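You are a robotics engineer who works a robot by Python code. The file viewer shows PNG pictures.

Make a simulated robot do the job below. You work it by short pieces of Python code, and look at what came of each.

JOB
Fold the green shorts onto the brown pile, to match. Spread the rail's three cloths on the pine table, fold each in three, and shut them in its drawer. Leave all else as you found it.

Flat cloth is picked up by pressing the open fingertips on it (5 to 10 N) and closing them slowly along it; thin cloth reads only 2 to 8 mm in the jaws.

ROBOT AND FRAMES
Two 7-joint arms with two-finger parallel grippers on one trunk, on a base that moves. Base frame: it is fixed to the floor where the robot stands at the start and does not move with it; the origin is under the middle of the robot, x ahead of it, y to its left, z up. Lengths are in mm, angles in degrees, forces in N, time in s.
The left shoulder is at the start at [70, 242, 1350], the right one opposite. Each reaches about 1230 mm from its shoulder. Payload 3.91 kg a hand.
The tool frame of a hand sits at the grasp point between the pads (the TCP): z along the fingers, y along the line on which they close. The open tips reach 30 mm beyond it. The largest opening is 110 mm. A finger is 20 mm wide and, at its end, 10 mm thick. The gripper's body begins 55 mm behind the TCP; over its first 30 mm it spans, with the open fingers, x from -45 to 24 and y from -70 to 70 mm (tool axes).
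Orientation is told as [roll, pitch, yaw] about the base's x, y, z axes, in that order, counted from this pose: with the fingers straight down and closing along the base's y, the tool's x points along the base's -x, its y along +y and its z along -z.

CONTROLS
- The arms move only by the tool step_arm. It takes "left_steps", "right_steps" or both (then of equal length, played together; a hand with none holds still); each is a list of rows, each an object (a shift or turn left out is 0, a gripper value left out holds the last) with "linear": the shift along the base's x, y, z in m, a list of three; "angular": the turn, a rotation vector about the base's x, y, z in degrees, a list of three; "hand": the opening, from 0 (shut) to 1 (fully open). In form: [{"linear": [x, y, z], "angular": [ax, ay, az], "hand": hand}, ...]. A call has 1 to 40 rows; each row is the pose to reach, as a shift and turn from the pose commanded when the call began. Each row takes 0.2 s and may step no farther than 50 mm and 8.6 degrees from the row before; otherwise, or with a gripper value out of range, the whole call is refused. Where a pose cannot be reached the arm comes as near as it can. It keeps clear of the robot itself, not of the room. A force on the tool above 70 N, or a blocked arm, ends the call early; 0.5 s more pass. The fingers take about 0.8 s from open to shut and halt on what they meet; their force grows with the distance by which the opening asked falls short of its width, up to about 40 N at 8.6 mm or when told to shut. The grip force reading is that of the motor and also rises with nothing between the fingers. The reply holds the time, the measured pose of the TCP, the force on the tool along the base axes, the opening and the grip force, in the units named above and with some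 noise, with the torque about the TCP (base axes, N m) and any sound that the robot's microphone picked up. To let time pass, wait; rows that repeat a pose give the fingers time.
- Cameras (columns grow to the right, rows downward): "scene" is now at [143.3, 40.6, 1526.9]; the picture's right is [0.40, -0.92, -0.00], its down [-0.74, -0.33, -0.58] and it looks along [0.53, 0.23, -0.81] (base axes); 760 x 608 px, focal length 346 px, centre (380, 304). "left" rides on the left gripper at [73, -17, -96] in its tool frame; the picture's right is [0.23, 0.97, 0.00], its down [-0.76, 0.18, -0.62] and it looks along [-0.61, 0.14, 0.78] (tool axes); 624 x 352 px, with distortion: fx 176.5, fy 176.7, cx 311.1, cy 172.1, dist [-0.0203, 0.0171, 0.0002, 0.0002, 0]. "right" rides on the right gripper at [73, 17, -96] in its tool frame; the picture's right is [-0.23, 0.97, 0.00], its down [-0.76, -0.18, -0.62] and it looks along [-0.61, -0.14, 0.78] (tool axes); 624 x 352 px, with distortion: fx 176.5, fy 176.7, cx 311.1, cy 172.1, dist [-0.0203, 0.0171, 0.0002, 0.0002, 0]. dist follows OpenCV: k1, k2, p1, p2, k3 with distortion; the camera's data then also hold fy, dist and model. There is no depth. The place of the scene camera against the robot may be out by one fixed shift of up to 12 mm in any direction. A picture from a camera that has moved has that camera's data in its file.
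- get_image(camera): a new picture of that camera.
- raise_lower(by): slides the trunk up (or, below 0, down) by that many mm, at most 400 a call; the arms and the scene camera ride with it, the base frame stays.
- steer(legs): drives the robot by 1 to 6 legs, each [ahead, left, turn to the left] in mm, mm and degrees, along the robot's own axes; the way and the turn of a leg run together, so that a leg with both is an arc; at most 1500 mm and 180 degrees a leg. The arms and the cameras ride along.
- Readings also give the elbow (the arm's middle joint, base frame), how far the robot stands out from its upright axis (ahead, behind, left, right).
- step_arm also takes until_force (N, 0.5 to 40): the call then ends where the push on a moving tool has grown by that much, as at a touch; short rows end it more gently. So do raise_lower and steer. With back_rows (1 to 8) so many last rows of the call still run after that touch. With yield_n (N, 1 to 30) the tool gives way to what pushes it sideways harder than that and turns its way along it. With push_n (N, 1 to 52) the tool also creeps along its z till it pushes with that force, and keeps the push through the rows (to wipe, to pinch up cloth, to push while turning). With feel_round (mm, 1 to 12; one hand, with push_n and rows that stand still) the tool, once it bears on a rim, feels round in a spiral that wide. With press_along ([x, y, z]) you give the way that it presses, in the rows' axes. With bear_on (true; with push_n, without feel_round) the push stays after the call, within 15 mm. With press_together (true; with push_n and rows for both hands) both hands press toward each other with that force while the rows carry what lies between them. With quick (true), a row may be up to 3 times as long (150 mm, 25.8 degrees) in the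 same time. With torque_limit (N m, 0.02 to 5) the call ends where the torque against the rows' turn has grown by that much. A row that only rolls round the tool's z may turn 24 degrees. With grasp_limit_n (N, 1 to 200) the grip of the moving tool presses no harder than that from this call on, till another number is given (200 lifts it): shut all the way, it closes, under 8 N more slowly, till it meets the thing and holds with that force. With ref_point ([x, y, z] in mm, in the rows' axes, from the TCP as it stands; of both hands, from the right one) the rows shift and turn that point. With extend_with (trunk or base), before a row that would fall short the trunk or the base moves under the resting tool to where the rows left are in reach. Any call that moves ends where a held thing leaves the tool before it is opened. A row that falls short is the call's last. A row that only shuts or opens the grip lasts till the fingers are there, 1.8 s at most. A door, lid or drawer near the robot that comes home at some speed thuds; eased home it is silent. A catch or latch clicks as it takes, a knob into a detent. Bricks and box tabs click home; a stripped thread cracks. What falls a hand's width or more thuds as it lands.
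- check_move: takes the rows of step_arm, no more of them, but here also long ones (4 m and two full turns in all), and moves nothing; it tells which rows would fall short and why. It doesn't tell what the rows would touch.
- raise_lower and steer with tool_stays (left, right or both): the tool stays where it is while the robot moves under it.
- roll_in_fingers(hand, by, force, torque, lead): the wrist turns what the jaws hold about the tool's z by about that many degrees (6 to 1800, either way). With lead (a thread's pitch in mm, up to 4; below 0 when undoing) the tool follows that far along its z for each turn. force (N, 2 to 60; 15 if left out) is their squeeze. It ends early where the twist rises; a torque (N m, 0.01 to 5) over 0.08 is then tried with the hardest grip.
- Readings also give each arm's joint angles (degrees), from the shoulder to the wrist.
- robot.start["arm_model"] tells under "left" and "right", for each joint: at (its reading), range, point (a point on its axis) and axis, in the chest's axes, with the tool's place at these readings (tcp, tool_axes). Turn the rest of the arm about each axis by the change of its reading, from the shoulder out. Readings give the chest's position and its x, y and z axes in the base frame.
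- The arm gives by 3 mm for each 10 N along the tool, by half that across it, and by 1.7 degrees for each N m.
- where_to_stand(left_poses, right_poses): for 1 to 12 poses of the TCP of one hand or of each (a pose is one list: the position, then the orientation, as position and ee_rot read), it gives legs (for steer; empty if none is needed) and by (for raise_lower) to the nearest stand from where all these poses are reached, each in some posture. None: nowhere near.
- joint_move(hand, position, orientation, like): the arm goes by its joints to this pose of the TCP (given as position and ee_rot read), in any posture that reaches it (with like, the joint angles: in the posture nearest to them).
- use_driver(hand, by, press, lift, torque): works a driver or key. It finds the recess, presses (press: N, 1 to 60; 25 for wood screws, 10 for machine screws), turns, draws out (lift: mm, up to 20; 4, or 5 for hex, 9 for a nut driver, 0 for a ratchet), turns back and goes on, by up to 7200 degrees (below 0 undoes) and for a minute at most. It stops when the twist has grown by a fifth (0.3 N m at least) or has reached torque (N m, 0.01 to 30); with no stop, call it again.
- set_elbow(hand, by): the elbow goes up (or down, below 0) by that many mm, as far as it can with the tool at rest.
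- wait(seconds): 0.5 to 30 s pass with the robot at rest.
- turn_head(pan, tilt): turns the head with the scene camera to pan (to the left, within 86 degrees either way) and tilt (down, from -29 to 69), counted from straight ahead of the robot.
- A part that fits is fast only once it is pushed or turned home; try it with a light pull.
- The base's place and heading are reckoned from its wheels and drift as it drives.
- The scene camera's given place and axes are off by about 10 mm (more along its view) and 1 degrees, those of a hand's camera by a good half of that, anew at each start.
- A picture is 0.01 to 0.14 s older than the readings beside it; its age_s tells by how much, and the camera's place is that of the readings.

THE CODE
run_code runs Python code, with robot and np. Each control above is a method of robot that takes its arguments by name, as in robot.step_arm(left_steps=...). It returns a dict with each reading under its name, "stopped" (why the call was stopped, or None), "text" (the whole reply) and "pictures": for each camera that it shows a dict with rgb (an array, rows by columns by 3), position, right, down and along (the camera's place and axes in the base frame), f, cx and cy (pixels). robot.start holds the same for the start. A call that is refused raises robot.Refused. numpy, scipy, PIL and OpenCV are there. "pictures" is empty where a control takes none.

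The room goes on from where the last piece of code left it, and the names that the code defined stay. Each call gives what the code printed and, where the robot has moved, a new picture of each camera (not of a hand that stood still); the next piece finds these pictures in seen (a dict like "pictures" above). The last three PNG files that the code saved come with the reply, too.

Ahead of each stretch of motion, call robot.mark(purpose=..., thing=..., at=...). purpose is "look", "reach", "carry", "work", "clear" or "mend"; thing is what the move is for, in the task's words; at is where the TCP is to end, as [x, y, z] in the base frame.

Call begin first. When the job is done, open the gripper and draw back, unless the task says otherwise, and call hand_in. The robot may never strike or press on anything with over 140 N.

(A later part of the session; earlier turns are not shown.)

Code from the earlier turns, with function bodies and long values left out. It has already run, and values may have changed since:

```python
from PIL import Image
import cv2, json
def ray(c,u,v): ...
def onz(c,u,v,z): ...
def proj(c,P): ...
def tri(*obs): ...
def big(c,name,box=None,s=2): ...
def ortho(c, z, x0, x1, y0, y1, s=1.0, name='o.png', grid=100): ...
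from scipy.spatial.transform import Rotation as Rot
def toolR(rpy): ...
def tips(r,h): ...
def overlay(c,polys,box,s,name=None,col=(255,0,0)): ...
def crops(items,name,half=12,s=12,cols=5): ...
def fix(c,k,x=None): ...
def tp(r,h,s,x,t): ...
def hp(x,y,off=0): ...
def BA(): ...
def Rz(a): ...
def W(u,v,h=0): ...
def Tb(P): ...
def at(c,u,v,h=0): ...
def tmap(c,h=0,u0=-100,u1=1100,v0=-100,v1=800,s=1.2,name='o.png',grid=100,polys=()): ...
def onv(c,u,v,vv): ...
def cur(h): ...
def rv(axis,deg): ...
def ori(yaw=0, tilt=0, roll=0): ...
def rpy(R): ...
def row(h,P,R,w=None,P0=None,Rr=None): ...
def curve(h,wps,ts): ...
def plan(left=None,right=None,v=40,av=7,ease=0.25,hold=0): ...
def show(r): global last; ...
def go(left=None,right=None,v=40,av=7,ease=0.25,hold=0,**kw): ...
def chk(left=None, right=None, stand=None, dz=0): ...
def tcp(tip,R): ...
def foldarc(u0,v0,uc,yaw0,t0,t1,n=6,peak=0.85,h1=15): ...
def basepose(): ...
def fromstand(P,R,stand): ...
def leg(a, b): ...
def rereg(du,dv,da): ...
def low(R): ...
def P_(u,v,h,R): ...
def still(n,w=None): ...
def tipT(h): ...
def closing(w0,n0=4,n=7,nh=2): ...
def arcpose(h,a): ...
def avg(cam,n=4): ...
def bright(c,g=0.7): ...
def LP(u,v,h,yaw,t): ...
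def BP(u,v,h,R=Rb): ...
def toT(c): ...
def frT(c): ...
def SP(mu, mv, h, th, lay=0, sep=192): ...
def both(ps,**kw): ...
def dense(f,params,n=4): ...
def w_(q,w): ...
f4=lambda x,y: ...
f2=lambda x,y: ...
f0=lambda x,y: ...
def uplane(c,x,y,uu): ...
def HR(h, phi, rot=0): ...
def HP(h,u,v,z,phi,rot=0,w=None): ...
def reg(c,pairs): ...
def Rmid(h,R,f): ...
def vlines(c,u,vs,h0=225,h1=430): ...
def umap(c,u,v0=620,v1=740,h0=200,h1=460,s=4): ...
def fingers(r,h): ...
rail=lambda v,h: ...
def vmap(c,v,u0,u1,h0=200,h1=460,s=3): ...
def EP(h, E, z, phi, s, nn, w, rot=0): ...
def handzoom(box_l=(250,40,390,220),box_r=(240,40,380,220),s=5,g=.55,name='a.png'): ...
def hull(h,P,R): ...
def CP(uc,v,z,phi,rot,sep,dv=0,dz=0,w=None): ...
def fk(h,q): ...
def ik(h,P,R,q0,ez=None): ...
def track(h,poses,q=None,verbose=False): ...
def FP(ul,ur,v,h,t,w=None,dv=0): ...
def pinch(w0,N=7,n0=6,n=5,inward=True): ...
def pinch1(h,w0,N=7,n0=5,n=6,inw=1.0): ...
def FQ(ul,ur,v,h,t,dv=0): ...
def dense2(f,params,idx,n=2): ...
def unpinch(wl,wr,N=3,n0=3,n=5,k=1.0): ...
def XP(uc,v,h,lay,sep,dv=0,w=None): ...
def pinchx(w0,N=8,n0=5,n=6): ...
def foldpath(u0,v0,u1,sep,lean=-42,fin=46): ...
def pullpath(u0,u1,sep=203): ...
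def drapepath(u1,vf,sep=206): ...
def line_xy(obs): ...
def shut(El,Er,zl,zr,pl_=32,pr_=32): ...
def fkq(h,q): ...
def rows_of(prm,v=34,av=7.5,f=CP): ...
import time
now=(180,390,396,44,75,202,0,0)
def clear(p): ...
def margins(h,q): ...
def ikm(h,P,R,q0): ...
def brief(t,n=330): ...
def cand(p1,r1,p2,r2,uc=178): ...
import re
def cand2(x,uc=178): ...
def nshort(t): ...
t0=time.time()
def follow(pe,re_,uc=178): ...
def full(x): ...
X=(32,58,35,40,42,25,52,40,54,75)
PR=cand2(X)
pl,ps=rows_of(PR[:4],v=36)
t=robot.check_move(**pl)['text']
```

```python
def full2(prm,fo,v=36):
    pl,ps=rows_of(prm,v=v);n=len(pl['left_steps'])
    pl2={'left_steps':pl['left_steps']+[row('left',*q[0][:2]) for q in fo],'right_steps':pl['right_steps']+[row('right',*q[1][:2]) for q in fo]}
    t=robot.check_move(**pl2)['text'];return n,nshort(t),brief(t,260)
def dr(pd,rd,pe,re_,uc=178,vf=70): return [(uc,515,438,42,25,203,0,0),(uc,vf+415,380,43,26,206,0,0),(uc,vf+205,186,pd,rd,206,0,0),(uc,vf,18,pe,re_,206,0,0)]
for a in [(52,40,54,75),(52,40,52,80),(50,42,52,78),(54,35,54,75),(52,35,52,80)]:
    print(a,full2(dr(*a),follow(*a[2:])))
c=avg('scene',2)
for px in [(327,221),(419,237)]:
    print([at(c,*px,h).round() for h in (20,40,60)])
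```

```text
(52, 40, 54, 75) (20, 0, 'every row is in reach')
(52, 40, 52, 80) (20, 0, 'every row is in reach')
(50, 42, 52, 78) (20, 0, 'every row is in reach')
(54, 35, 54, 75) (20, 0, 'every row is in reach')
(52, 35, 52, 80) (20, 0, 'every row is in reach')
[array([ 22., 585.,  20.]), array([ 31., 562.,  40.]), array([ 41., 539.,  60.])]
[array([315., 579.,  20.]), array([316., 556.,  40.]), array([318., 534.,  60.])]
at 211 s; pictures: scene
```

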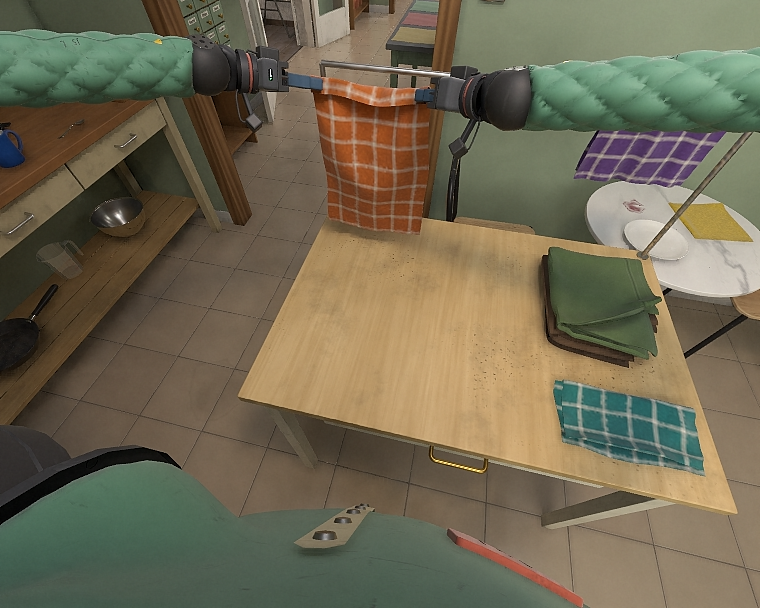

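```python
pl,ps=rows_of(dr(52,40,52,80),v=32)
t=robot.check_move(**pl)['text'];print(len(pl['left_steps']),brief(t))
if nshort(t)==0:
    robot.mark(purpose='work',thing='spread orange cloth on the pine table',at=[float(x) for x in ps[-1][0][0]])
    show(robot.step_arm(**pl));print(tipT('left'),tipT('right'))
    c=avg('scene',3);tmap(c,2,-50,500,-50,600,1.5)
```

```text
22 every row is in reach
t 215.8 stopped: None
  left T [56.7 65.2 41.8] rot [-37.6 -10.   89.5] F [1.0, 0.6, 1.8] w 1.8 g 39.3 elb [-373. -182.  517.] q [  86.   80. -136.  127.   89.  -18.   25.]
  right T [299.4  65.8  41.9] rot [ 38.  -10.   89.9] F [-0.6, 0.9, 0.2] w 1.8 g 39.9 elb [879. 144. 357.] q [  68.   29. -117.  126.   22.  -42.  120.]
  base [934.4, -285.7, 107.0] chest z 1348.8 out [620.0, 270.0, 870.0, 570.0] ["left joints allow a turn about the tool's z of: [190.0, -150.0]", "right joints allow a turn about the tool's z of: [140.0, -350.0]"]
[75.  69.2 16.7] [281.   69.9  16.9]
at 216 s; pictures: scene, right, left, o.png
```

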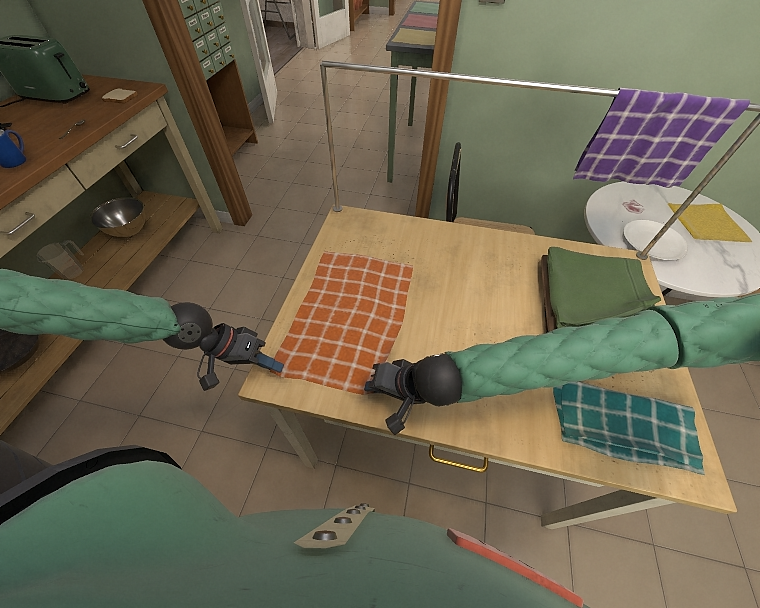

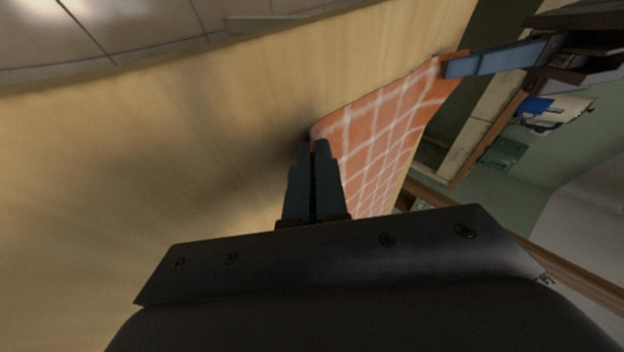

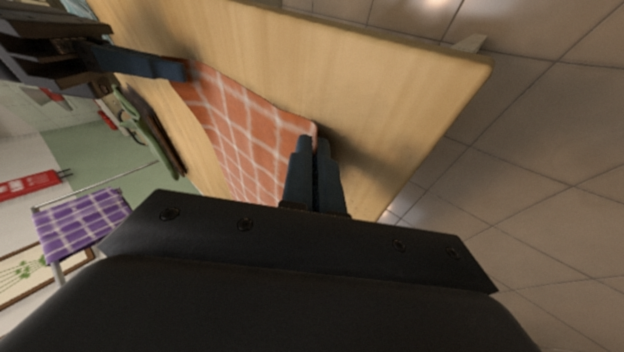

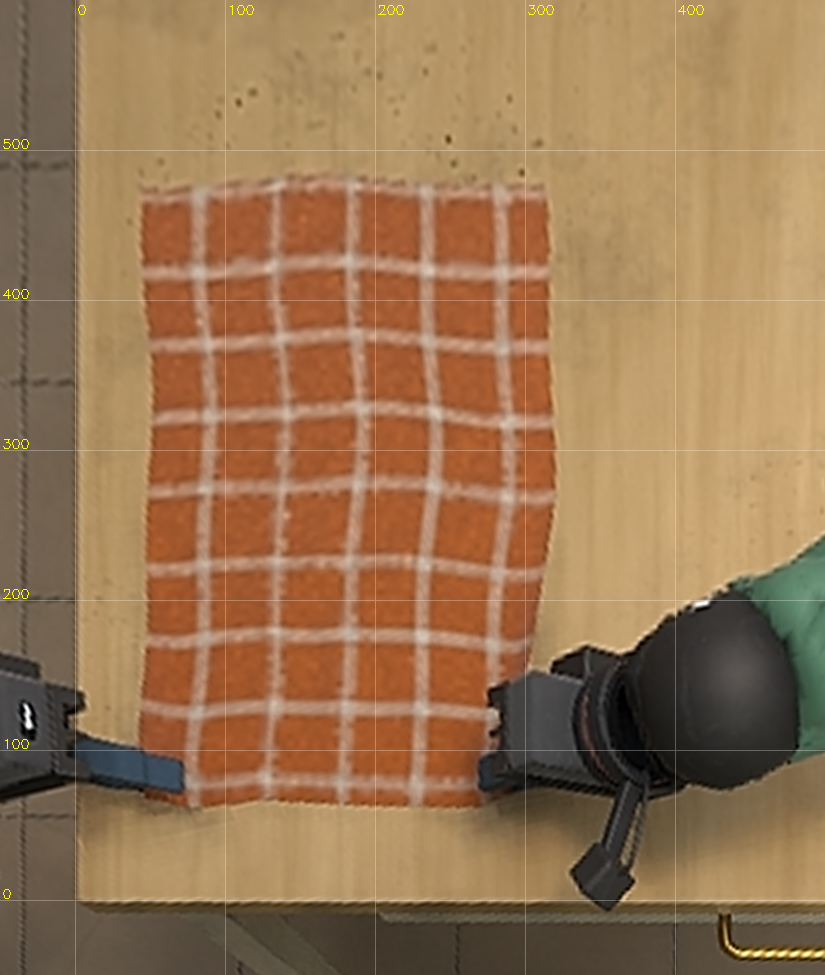

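```python
uc=178
ps=[CP(uc,70,18,52,80,214,w=16),CP(uc,70,20,52,80,255,w=20),CP(uc,70,26,52,80,296,w=22),CP(uc,95,62,62,84,296,w=30),XP(uc,165,75,0,230,0,50),XP(uc,192,50,0,204,0,54)]
# first open in place, then flow on
pl=plan([q[0] for q in ps],[q[1] for q in ps],v=26,av=8,ease=0.2)
a=[row('left',*ps[0][0])]*2+pl['left_steps'];b=[row('right',*ps[0][1])]*2+pl['right_steps']
print(len(a),[round(x['hand']*110) for x in a],[np.round(np.array(x['linear'])*1000).tolist() for x in a[:7]])
print(brief(robot.check_move(left_steps=a,right_steps=b)['text']))
for q in ps: print(np.round(Rot.from_matrix(q[0][1]@cur('left')[1].T).as_rotvec(degrees=True)),hull('left',*q[0][:2])[:,2].min().round(),hull('left',*q[0][:2])[:,0].max().round(),hull('right',*q[1][:2])[:,0].min().round())
```

```text
22 [16, 16, 19, 21, 23, 27, 30, 32, 33, 35, 36, 38, 40, 42, 43, 45, 46, 48, 49, 50, 52, 54] [[-4.0, -1.0, -1.0], [-4.0, -1.0, -1.0], [-17.0, -4.0, 0.0], [-35.0, -11.0, 4.0], [-44.0, -12.0, 12.0], [-46.0, 0.0, 32.0], [-47.0, 14.0, 47.0]]
every row is in reach
[ 0. -0.  0.] 37.0 74.0 282.0
[ 0. -0.  0.] 39.0 53.0 303.0
[ 0. -0.  0.] 45.0 33.0 323.0
[-7.  8.  2.] 101.0 52.0 304.0
[ 10.  41. -83.] 160.0 133.0 223.0
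[ 10.  41. -83.] 135.0 146.0 210.0
at 216 s; pictures: scene
```

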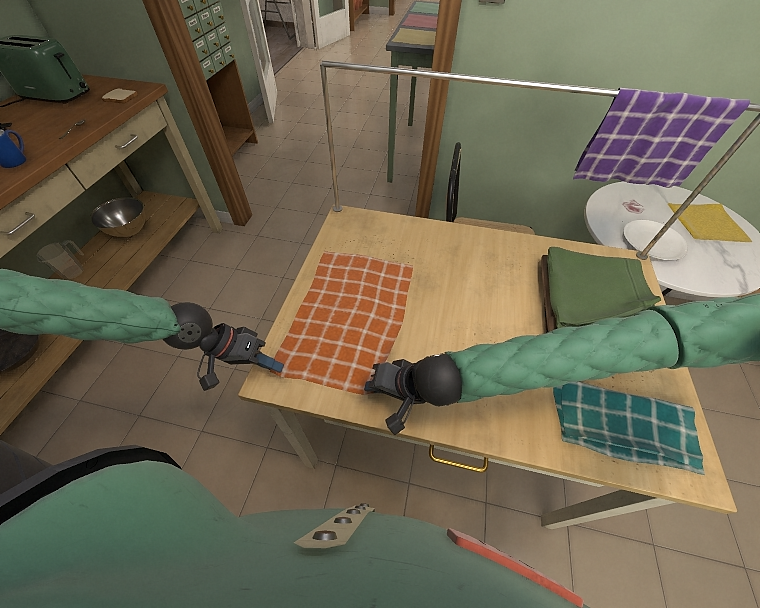

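```python
robot.mark(purpose='clear',thing='orange cloth',at=[float(x) for x in ps[3][0][0]])
# one flowing call: let go, draw out, turn upright over the first third
show(robot.step_arm(left_steps=a,right_steps=b));print(tipT('left'),tipT('right'))
c=avg('scene',3);tmap(c,2,-50,500,-50,600,1.5)
```

```text
t 221.2 stopped: None
  left T [ 76.6 192.1  80.2] rot [-0.1 -0.2  0.1] F [-0.1, -0.2, 0.0] w 52.6 g 0.1 elb [-312.  -28.  507.] q [  84.   64. -118.  123.   67.  -64.  -24.]
  right T [280.2 191.5  79.9] rot [  -0.3    0.1 -180.1] F [-0.3, 0.4, -0.2] w 55.1 g 0.0 elb [670. 237. 590.] q [  96.    6. -129.  110.   82.  -52.   14.]
  base [934.4, -285.8, 107.0] chest z 1348.5 out [690.0, 270.0, 810.0, 350.0] ["left joints allow a turn about the tool's z of: [150.0, -200.0]", "right joints allow a turn about the tool's z of: [160.0, -180.0]"]
[ 76.7 192.1  50.2] [280.2 191.7  49.9]
at 221 s; pictures: scene, right, left, o.png
```

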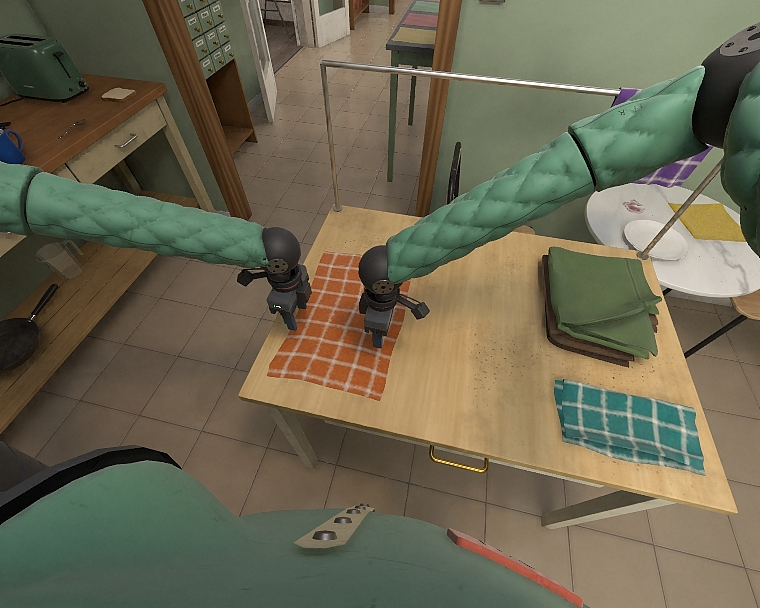

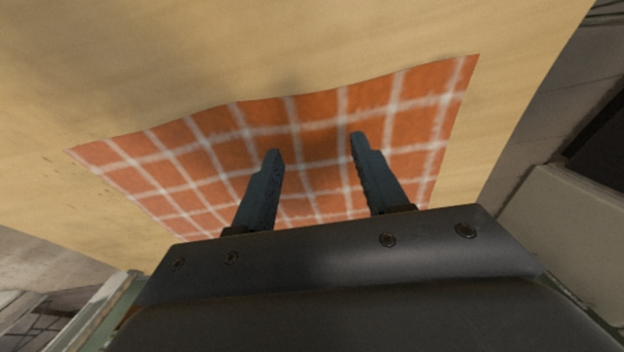

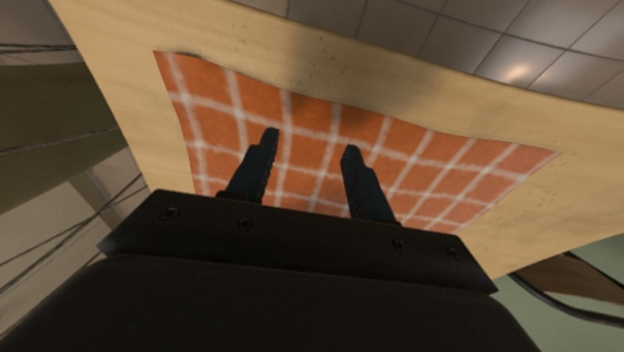

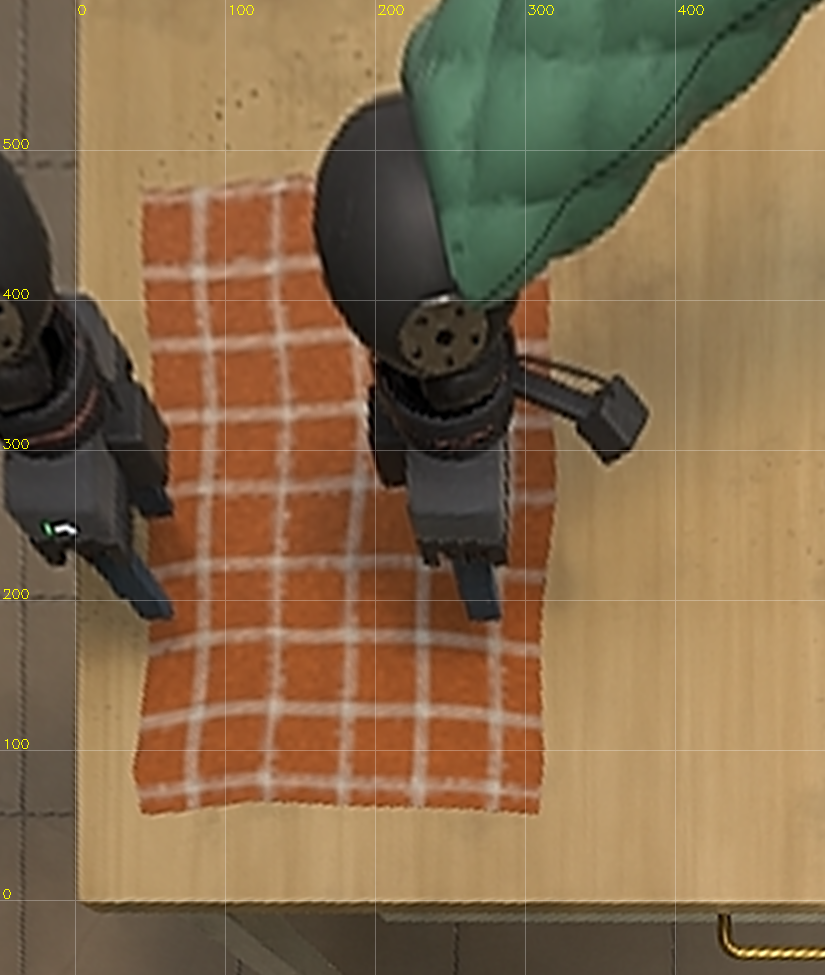

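```python
l=avg('left',2);r=avg('right',2)
a_=tmap(bright(l),3,0,200,20,520,1.6,None,50);b_=tmap(bright(r),3,180,380,20,520,1.6,None,50)
Image.fromarray(np.hstack([a_,b_])).save('o.png')
for cam,pts in((l,[(153,51),(558,153)]),(r,[(479,54),(65,150)])): print([at(cam,*p,3).round() for p in pts])
```

```text
[array([47., 54.,  3.]), array([ 47., 466.,   3.])]
[array([308.,  56.,   3.]), array([315., 468.,   3.])]
at 221 s; pictures: o.png
```

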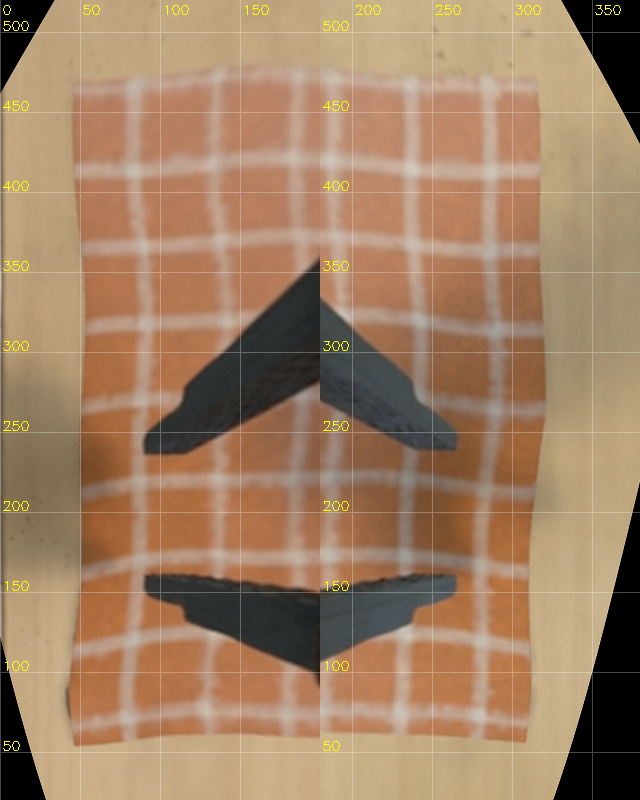

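```python
uc=180.5
q=XP(uc,188,8,0,204,-1,54)
robot.mark(purpose='reach',thing='orange cloth',at=[float(x) for x in q[0][0]])
both([q],v=22)
r=pinchx(54)
```

```text
t 222.2 stopped: None
  left T [ 77.7 187.4  38. ] rot [-0.2 -0.2  0.1] F [0.0, 0.1, 0.2] w 52.6 g 0.0 elb [-303.  -16.  492.] q [  81.   62. -120.  121.   64.  -61.  -22.]
  right T [282.6 189.5  38.6] rot [   0.3    0.2 -180.1] F [-0.1, 0.1, 0.3] w 55.1 g 0.0 elb [681. 238. 537.] q [  91.    7. -128.  107.   78.  -54.   14.]
  base [934.4, -285.7, 107.0] chest z 1350.2 out [700.0, 270.0, 800.0, 360.0] ["left joints allow a turn about the tool's z of: [150.0, -200.0]", "right joints allow a turn about the tool's z of: [210.0, -180.0]"]
t 230.1 stopped: None
  left T [ 78.1 187.4  34.4] rot [0. 0. 0.] F [1.2, -1.0, 7.8] w 2.5 g 13.6 elb [-301.  -14.  489.] q [  81.   61. -120.  120.   64.  -61.  -22.]
  right T [282.4 189.6  34.5] rot [   0.2   -0.1 -180.1] F [-1.0, 0.7, 8.6] w 8.6 g 38.4 elb [682. 238. 531.] q [  90.    7. -128.  107.   77.  -54.   14.]
  base [934.4, -285.8, 107.0] chest z 1350.2 out [700.0, 270.0, 800.0, 360.0] ["left joints allow a turn about the tool's z of: [150.0, -200.0]", "right joints allow a turn about the tool's z of: [210.0, -180.0]"]
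[ 78.1 187.4   4.4] [282.4 189.5   4.5]
at 230 s; pictures: scene, right, left
```

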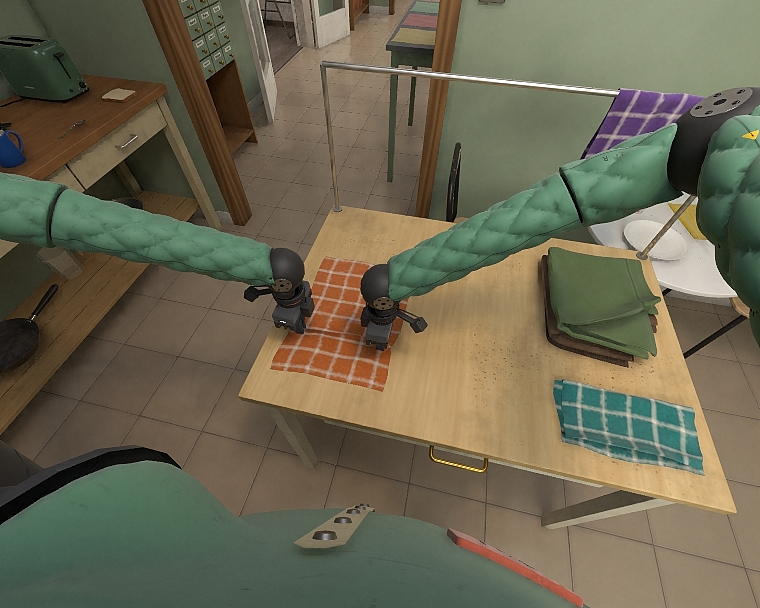

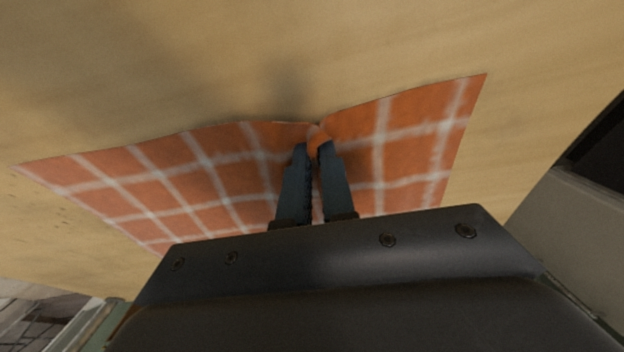

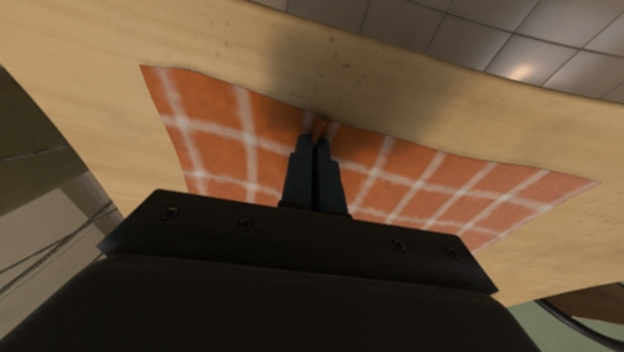

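```python
r=robot.get_image(camera='left');print({k:v for k,v in r.items() if 'grip' in k})
l=avg('left',2);r_=avg('right',2)
Image.fromarray(np.hstack([cv2.resize(bright(x)['rgb'][90:230,240:390],None,fx=4,fy=4,interpolation=cv2.INTER_CUBIC) for x in (l,r_)])).save('h.png')
print(closing(54,5,6,1))
```

```text
{}
[{'linear': [0, 0, 0], 'hand': 0.4909090909090909}, {'linear': [0, 0, 0], 'hand': 0.4909090909090909}, {'linear': [0, 0, 0], 'hand': 0.4909090909090909}, {'linear': [0, 0, 0], 'hand': 0.4909090909090909}, {'linear': [0, 0, 0], 'hand': 0.4909090909090909}, {'linear': [0, 0, 0], 'hand': 0.4090909090909091}, {'linear': [0, 0, 0], 'hand': 0.3272727272727273}, {'linear': [0, 0, 0], 'hand': 0.24545454545454545}, {'linear': [0, 0, 0], 'hand': 0.16363636363636366}, {'linear': [0, 0, 0], 'hand': 0.0818181818181818}, {'linear': [0, 0, 0], 'hand': 0.0}, {'linear': [0, 0, 0], 'hand': 0.0}]
at 230 s; pictures: h.png
```

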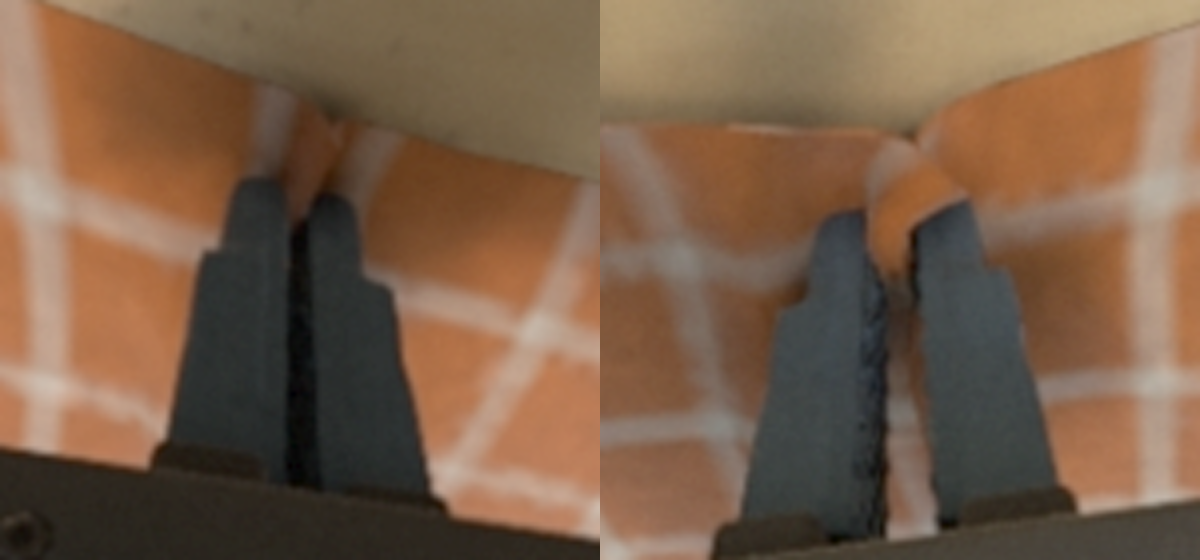

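```python
def XQ(uc,v,h,lay,sep=204,dv=0): return XP(uc,v,h,lay,sep,dv)
prm=[(uc,188,4.4,0,204,-1),(uc,184,45,-2,204,0),(uc,120,200,-17,204,0),(uc,15,290,-30,204,0)]
pl,ps=rows_of(prm,v=34,f=XQ)
for k in pl:
    for x in pl[k]: x['hand']=0.0
t=robot.check_move(**pl)['text'];print(len(pl['left_steps']),brief(t))
if nshort(t)==0:
    robot.mark(purpose='work',thing='fold orange cloth in three',at=[float(x) for x in ps[-1][0][0]])
    show(robot.step_arm(**pl));print(tipT('left'),tipT('right'))
```

```text
12 every row is in reach
t 233.6 stopped: None
  left T [ 78.   29.6 313.4] rot [-29.9  -0.3  -0.1] F [0.0, 0.1, -0.8] w 2.5 g 13.6 elb [-354. -115.  573.] q [ 100.   74. -112.  140.  109.  -92.  -25.]
  right T [282.7  28.4 313.3] rot [  29.9    0.  -179.9] F [-0.1, 0.0, 0.4] w 8.3 g 37.9 elb [751. 222. 634.] q [ 100.   15. -108.  125.  120.  -66.    6.]
  base [934.4, -285.8, 107.0] chest z 1351.5 out [680.0, 270.0, 840.0, 430.0] ["left joints allow a turn about the tool's z of: [140.0, -200.0]", "right joints allow a turn about the tool's z of: [200.0, -190.0]"]
[ 78.1  14.7 287.3] [282.7  13.4 287.3]
at 234 s; pictures: scene, right, left
```

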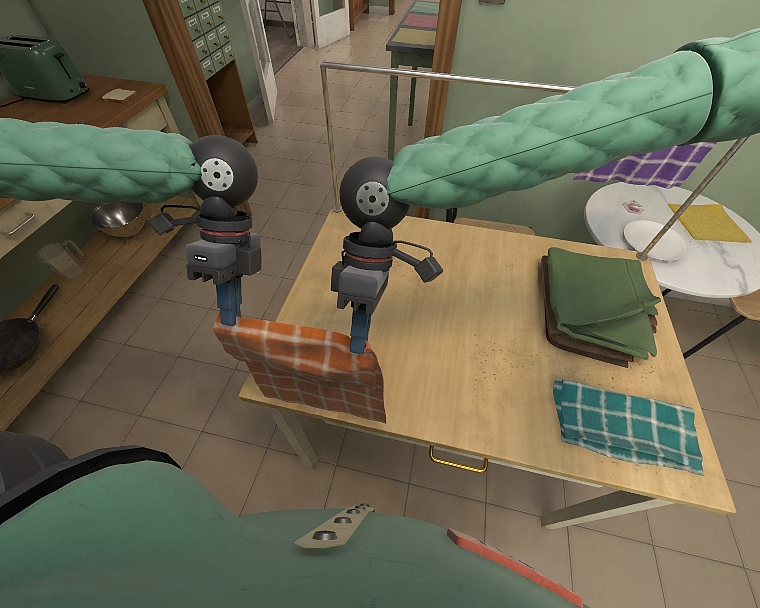

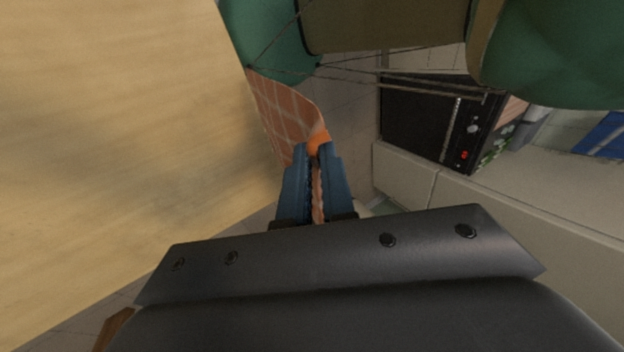

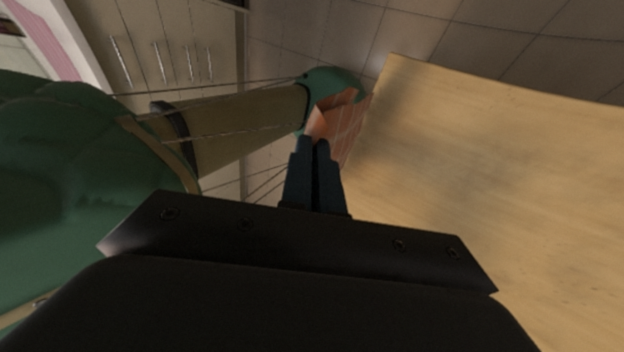

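```python
c=avg('scene',2);l=avg('left',2);r_=avg('right',2)
A=cv2.resize(bright(c)['rgb'][290:440,200:410],None,fx=4,fy=4,interpolation=cv2.INTER_CUBIC)
B=np.hstack([cv2.resize(bright(l,.55)['rgb'][60:200,290:395],None,fx=4,fy=4,interpolation=cv2.INTER_CUBIC),cv2.resize(bright(r_,.55)['rgb'][50:190,235:340],None,fx=4,fy=4,interpolation=cv2.INTER_CUBIC)])
Image.fromarray(np.vstack([A,B])).save('h.png')
```

```text
at 236 s; pictures: h.png
```

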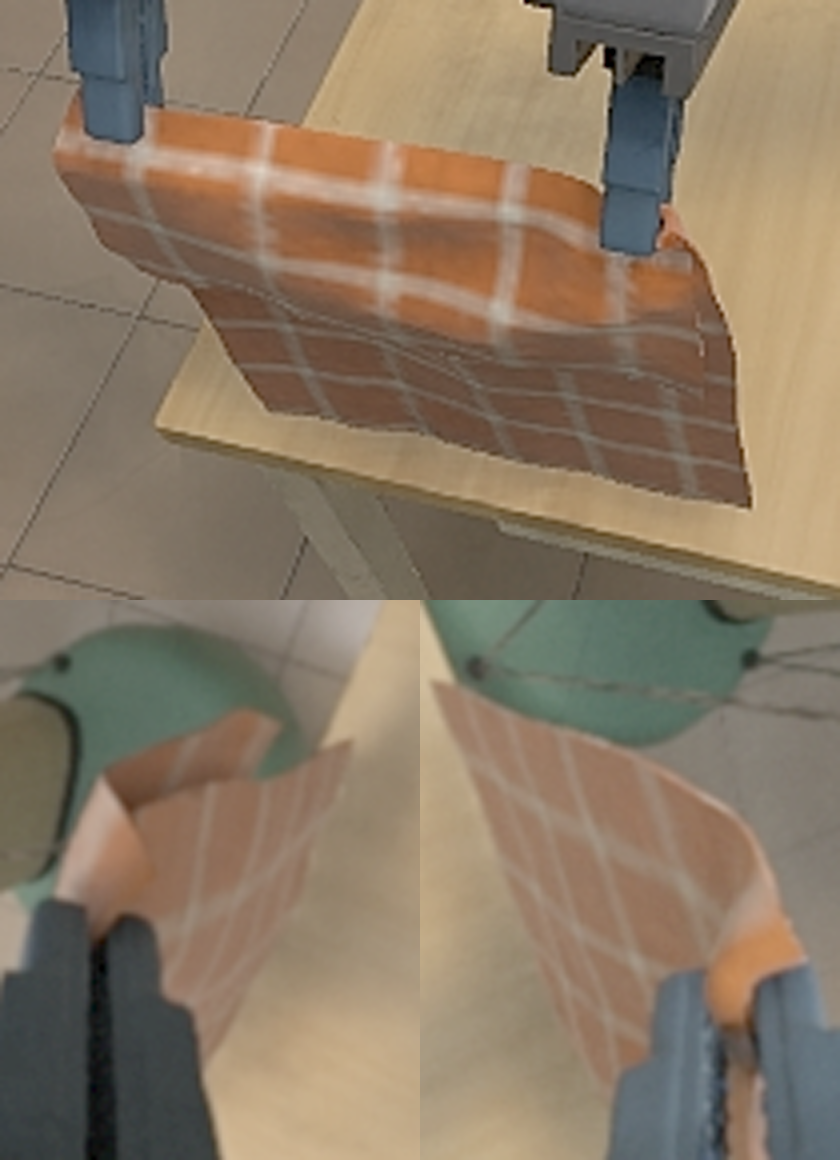

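```python
P,e=tri((c,200+268/4,290+411/4),(l,290+353/4,60+140/4));print(Tb(P),e)
P,e=tri((c,200+751/4,290+508/4),(r_,235+12/4,50+80/4));print(Tb(P),e)
P,e=tri((c,200+102/4,290+250/4),(l,290+280/4,60+122/4));print(Tb(P),e)
```

```text
[70.3 12.4 22.9] [0.4, 0.4]
[336.3  11.7  46.2] [0.3, 0.3]
[ 41.3  12.  192.9] [3.8, 3.8]
at 236 s; pictures: none, as the robot has not moved
```

```python
def snap():
    c=avg('scene',1);l=avg('left',1);r_=avg('right',1)
    A=cv2.resize(bright(c)['rgb'][290:440,200:410],None,fx=4,fy=4,interpolation=cv2.INTER_CUBIC)
    B=np.hstack([cv2.resize(bright(l,.55)['rgb'][60:200,290:395],None,fx=4,fy=4,interpolation=cv2.INTER_CUBIC),cv2.resize(bright(r_,.55)['rgb'][50:190,235:340],None,fx=4,fy=4,interpolation=cv2.INTER_CUBIC)])
    return c,l,r_,np.vstack([A,B])
c,l,r_,I1=snap();time.sleep(0.4);c2,l2,r2,I2=snap()
Image.fromarray(np.hstack([I1,I2])).save('h.png')
```

```text
at 236 s; pictures: h.png
```

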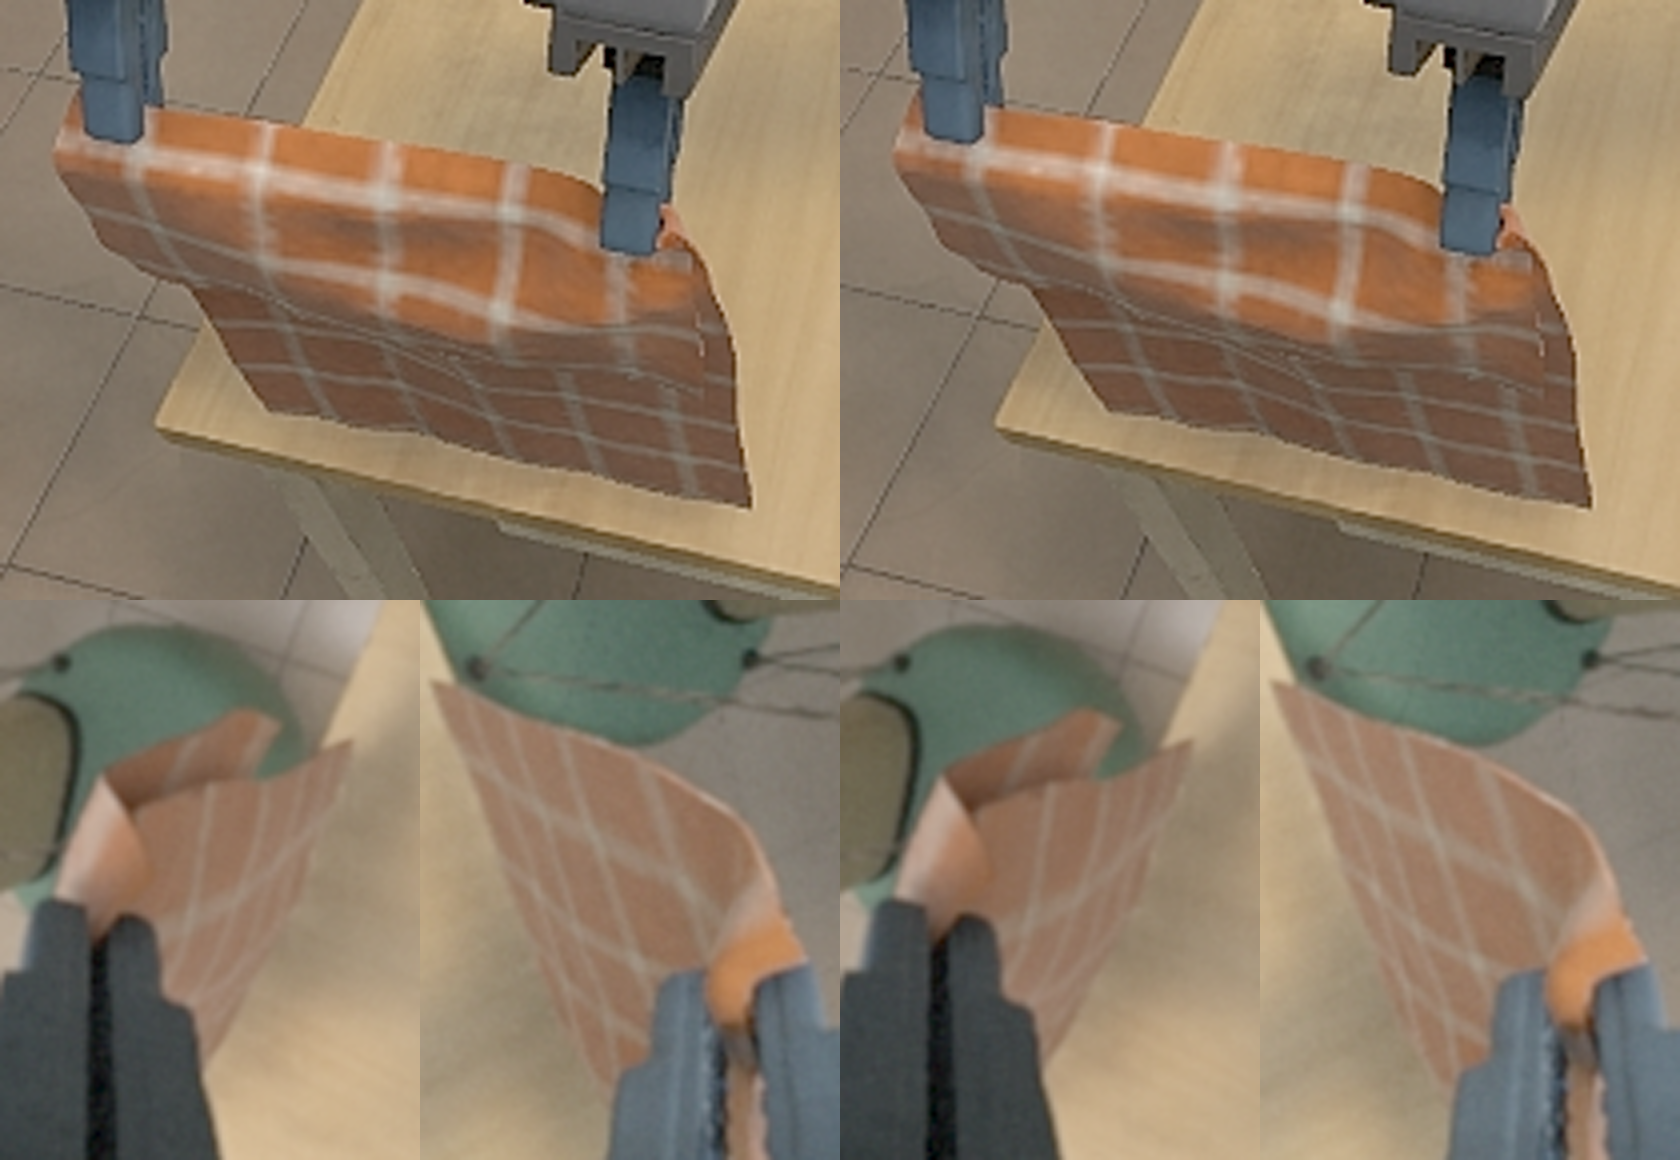

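```python
def XZ(uc,v,h,lay,sep=204,dv=0,dz=0,w=None):
    L=XP(uc,v,h+dz,lay,sep,dv,w)[0];R=XP(uc,v,h-dz,lay,sep,dv,w)[1];return L,R
def shutrows(pl):
    for k in pl:
        for x in pl[k]: x['hand']=0.0
    return pl
prm=[(uc,15,290,-30,204,0,0),(uc,36,276,-29,203,0,8),(uc,50,254,-28,203,0,9),(uc,130,222,-20,203,2,9),(uc,226,126,-4,203,4,8)]
pl,ps=rows_of(prm,v=17,f=XZ);shutrows(pl)
t=robot.check_move(**pl)['text'];print(len(pl['left_steps']),brief(t))
if nshort(t)==0:
    robot.mark(purpose='work',thing='fold orange cloth in three',at=[float(x) for x in ps[-1][0][0]])
    show(robot.step_arm(**pl));print(tipT('left'),tipT('right'))
    c=avg('scene',3);tmap(c,2,-50,450,-50,350,2)
```

```text
19 every row is in reach
t 239.8 stopped: None
  left T [ 79.3 232.7 163.4] rot [-4.4  0.3 -0.1] F [0.0, 0.0, 0.1] w 2.5 g 13.3 elb [-309.  -18.  540.] q [  90.   63. -114.  122.   80.  -72.  -30.]
  right T [281.5 224.4 147.1] rot [   4.1    0.  -180.1] F [-0.3, 0.2, 0.2] w 8.3 g 37.6 elb [718. 233. 596.] q [  96.   11. -121.  108.   91.  -59.    4.]
  base [934.4, -285.8, 107.0] chest z 1351.1 out [700.0, 270.0, 800.0, 400.0] ["left joints allow a turn about the tool's z of: [140.0, -200.0]", "right joints allow a turn about the tool's z of: [170.0, -170.0]"]
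[ 79.2 230.4 133.4] [281.5 222.2 117.2]
at 240 s; pictures: scene, right, left, o.png
```

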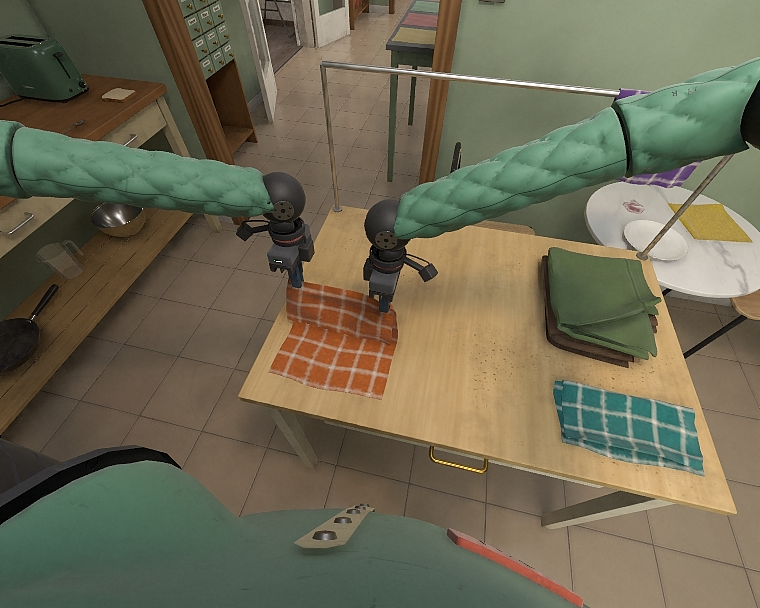

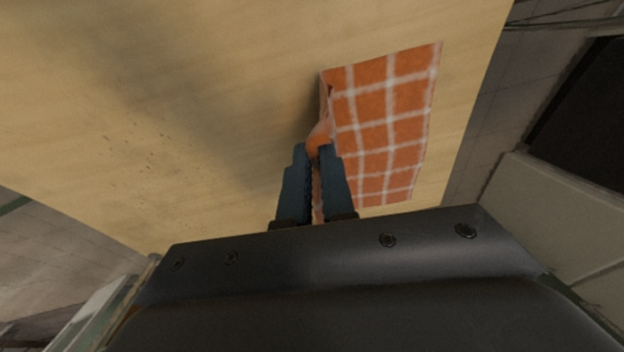

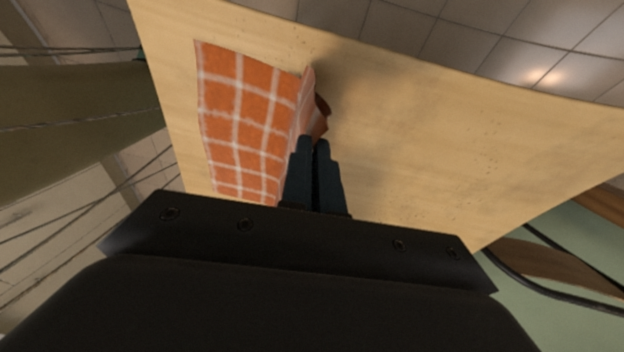

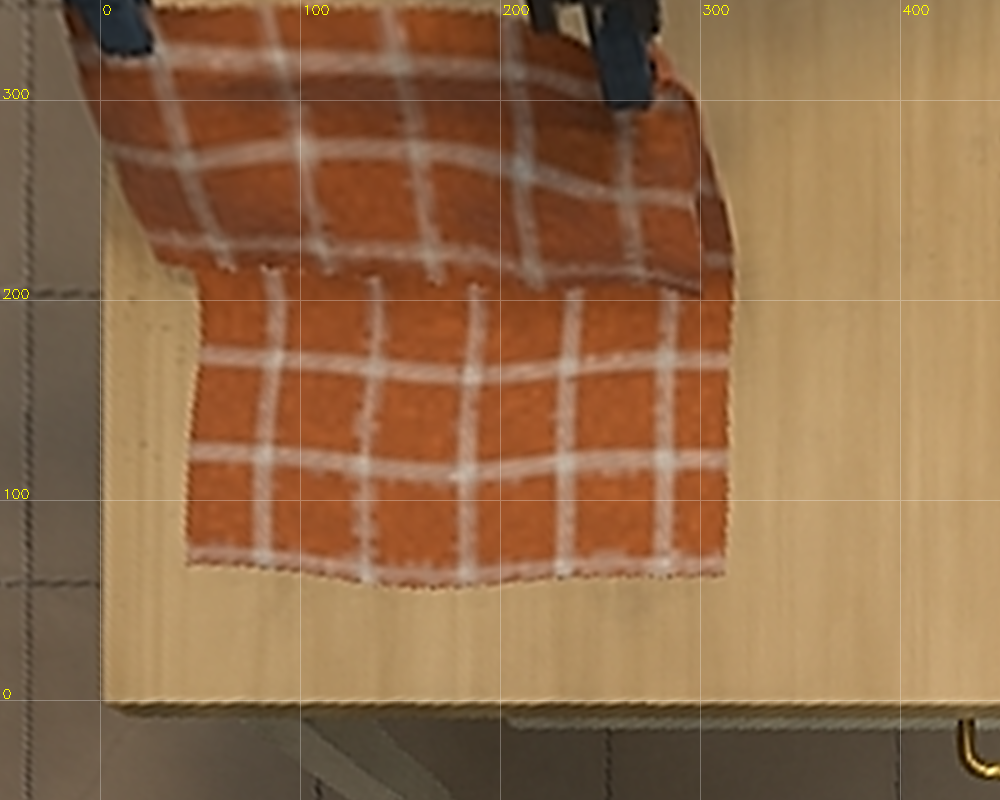

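```python
prm=[(uc,226,126,-4,203,4,8),(uc,200,109,7,203,0,8),(uc,135,58,29,203,-4,5),(uc,69,15,46,204,-6,0)]
pl,ps=rows_of(prm,v=18,av=5,f=XZ);shutrows(pl)
t=robot.check_move(**pl)['text'];print(len(pl['left_steps']),brief(t),hull('left',*ps[-1][0][:2])[:,2].min())
if nshort(t)==0:
    robot.mark(purpose='work',thing='fold orange cloth in three',at=[float(x) for x in ps[-1][0][0]])
    show(robot.step_arm(**pl));print(tipT('left'),tipT('right'))
    c=avg('scene',3);tmap(c,6,-50,450,-50,350,2)
```

```text
15 every row is in reach 23.69217546530922
t 244.1 stopped: None
  left T [78.2 40.6 36.2] rot [46.3 -0.3 -0.1] F [1.2, 0.4, 3.3] w 2.5 g 13.8 elb [-346. -137.  427.] q [  58.   72. -124.  139.  -22.  -70.   19.]
  right T [282.7  53.4  36.8] rot [ -45.7    0.1 -179.8] F [-0.3, 0.3, -0.3] w 8.3 g 37.4 elb [551. 225. 461.] q [  83.   -7. -138.  123.   28.  -96.   60.]
  base [934.4, -285.8, 107.0] chest z 1348.3 out [690.0, 270.0, 840.0, 310.0] ["left joints allow a turn about the tool's z of: [200.0, -160.0]", "right joints allow a turn about the tool's z of: [220.0, -240.0]"]
[78.4 62.3 15.4] [282.7  74.9  15.8]
at 244 s; pictures: scene, right, left, o.png
```

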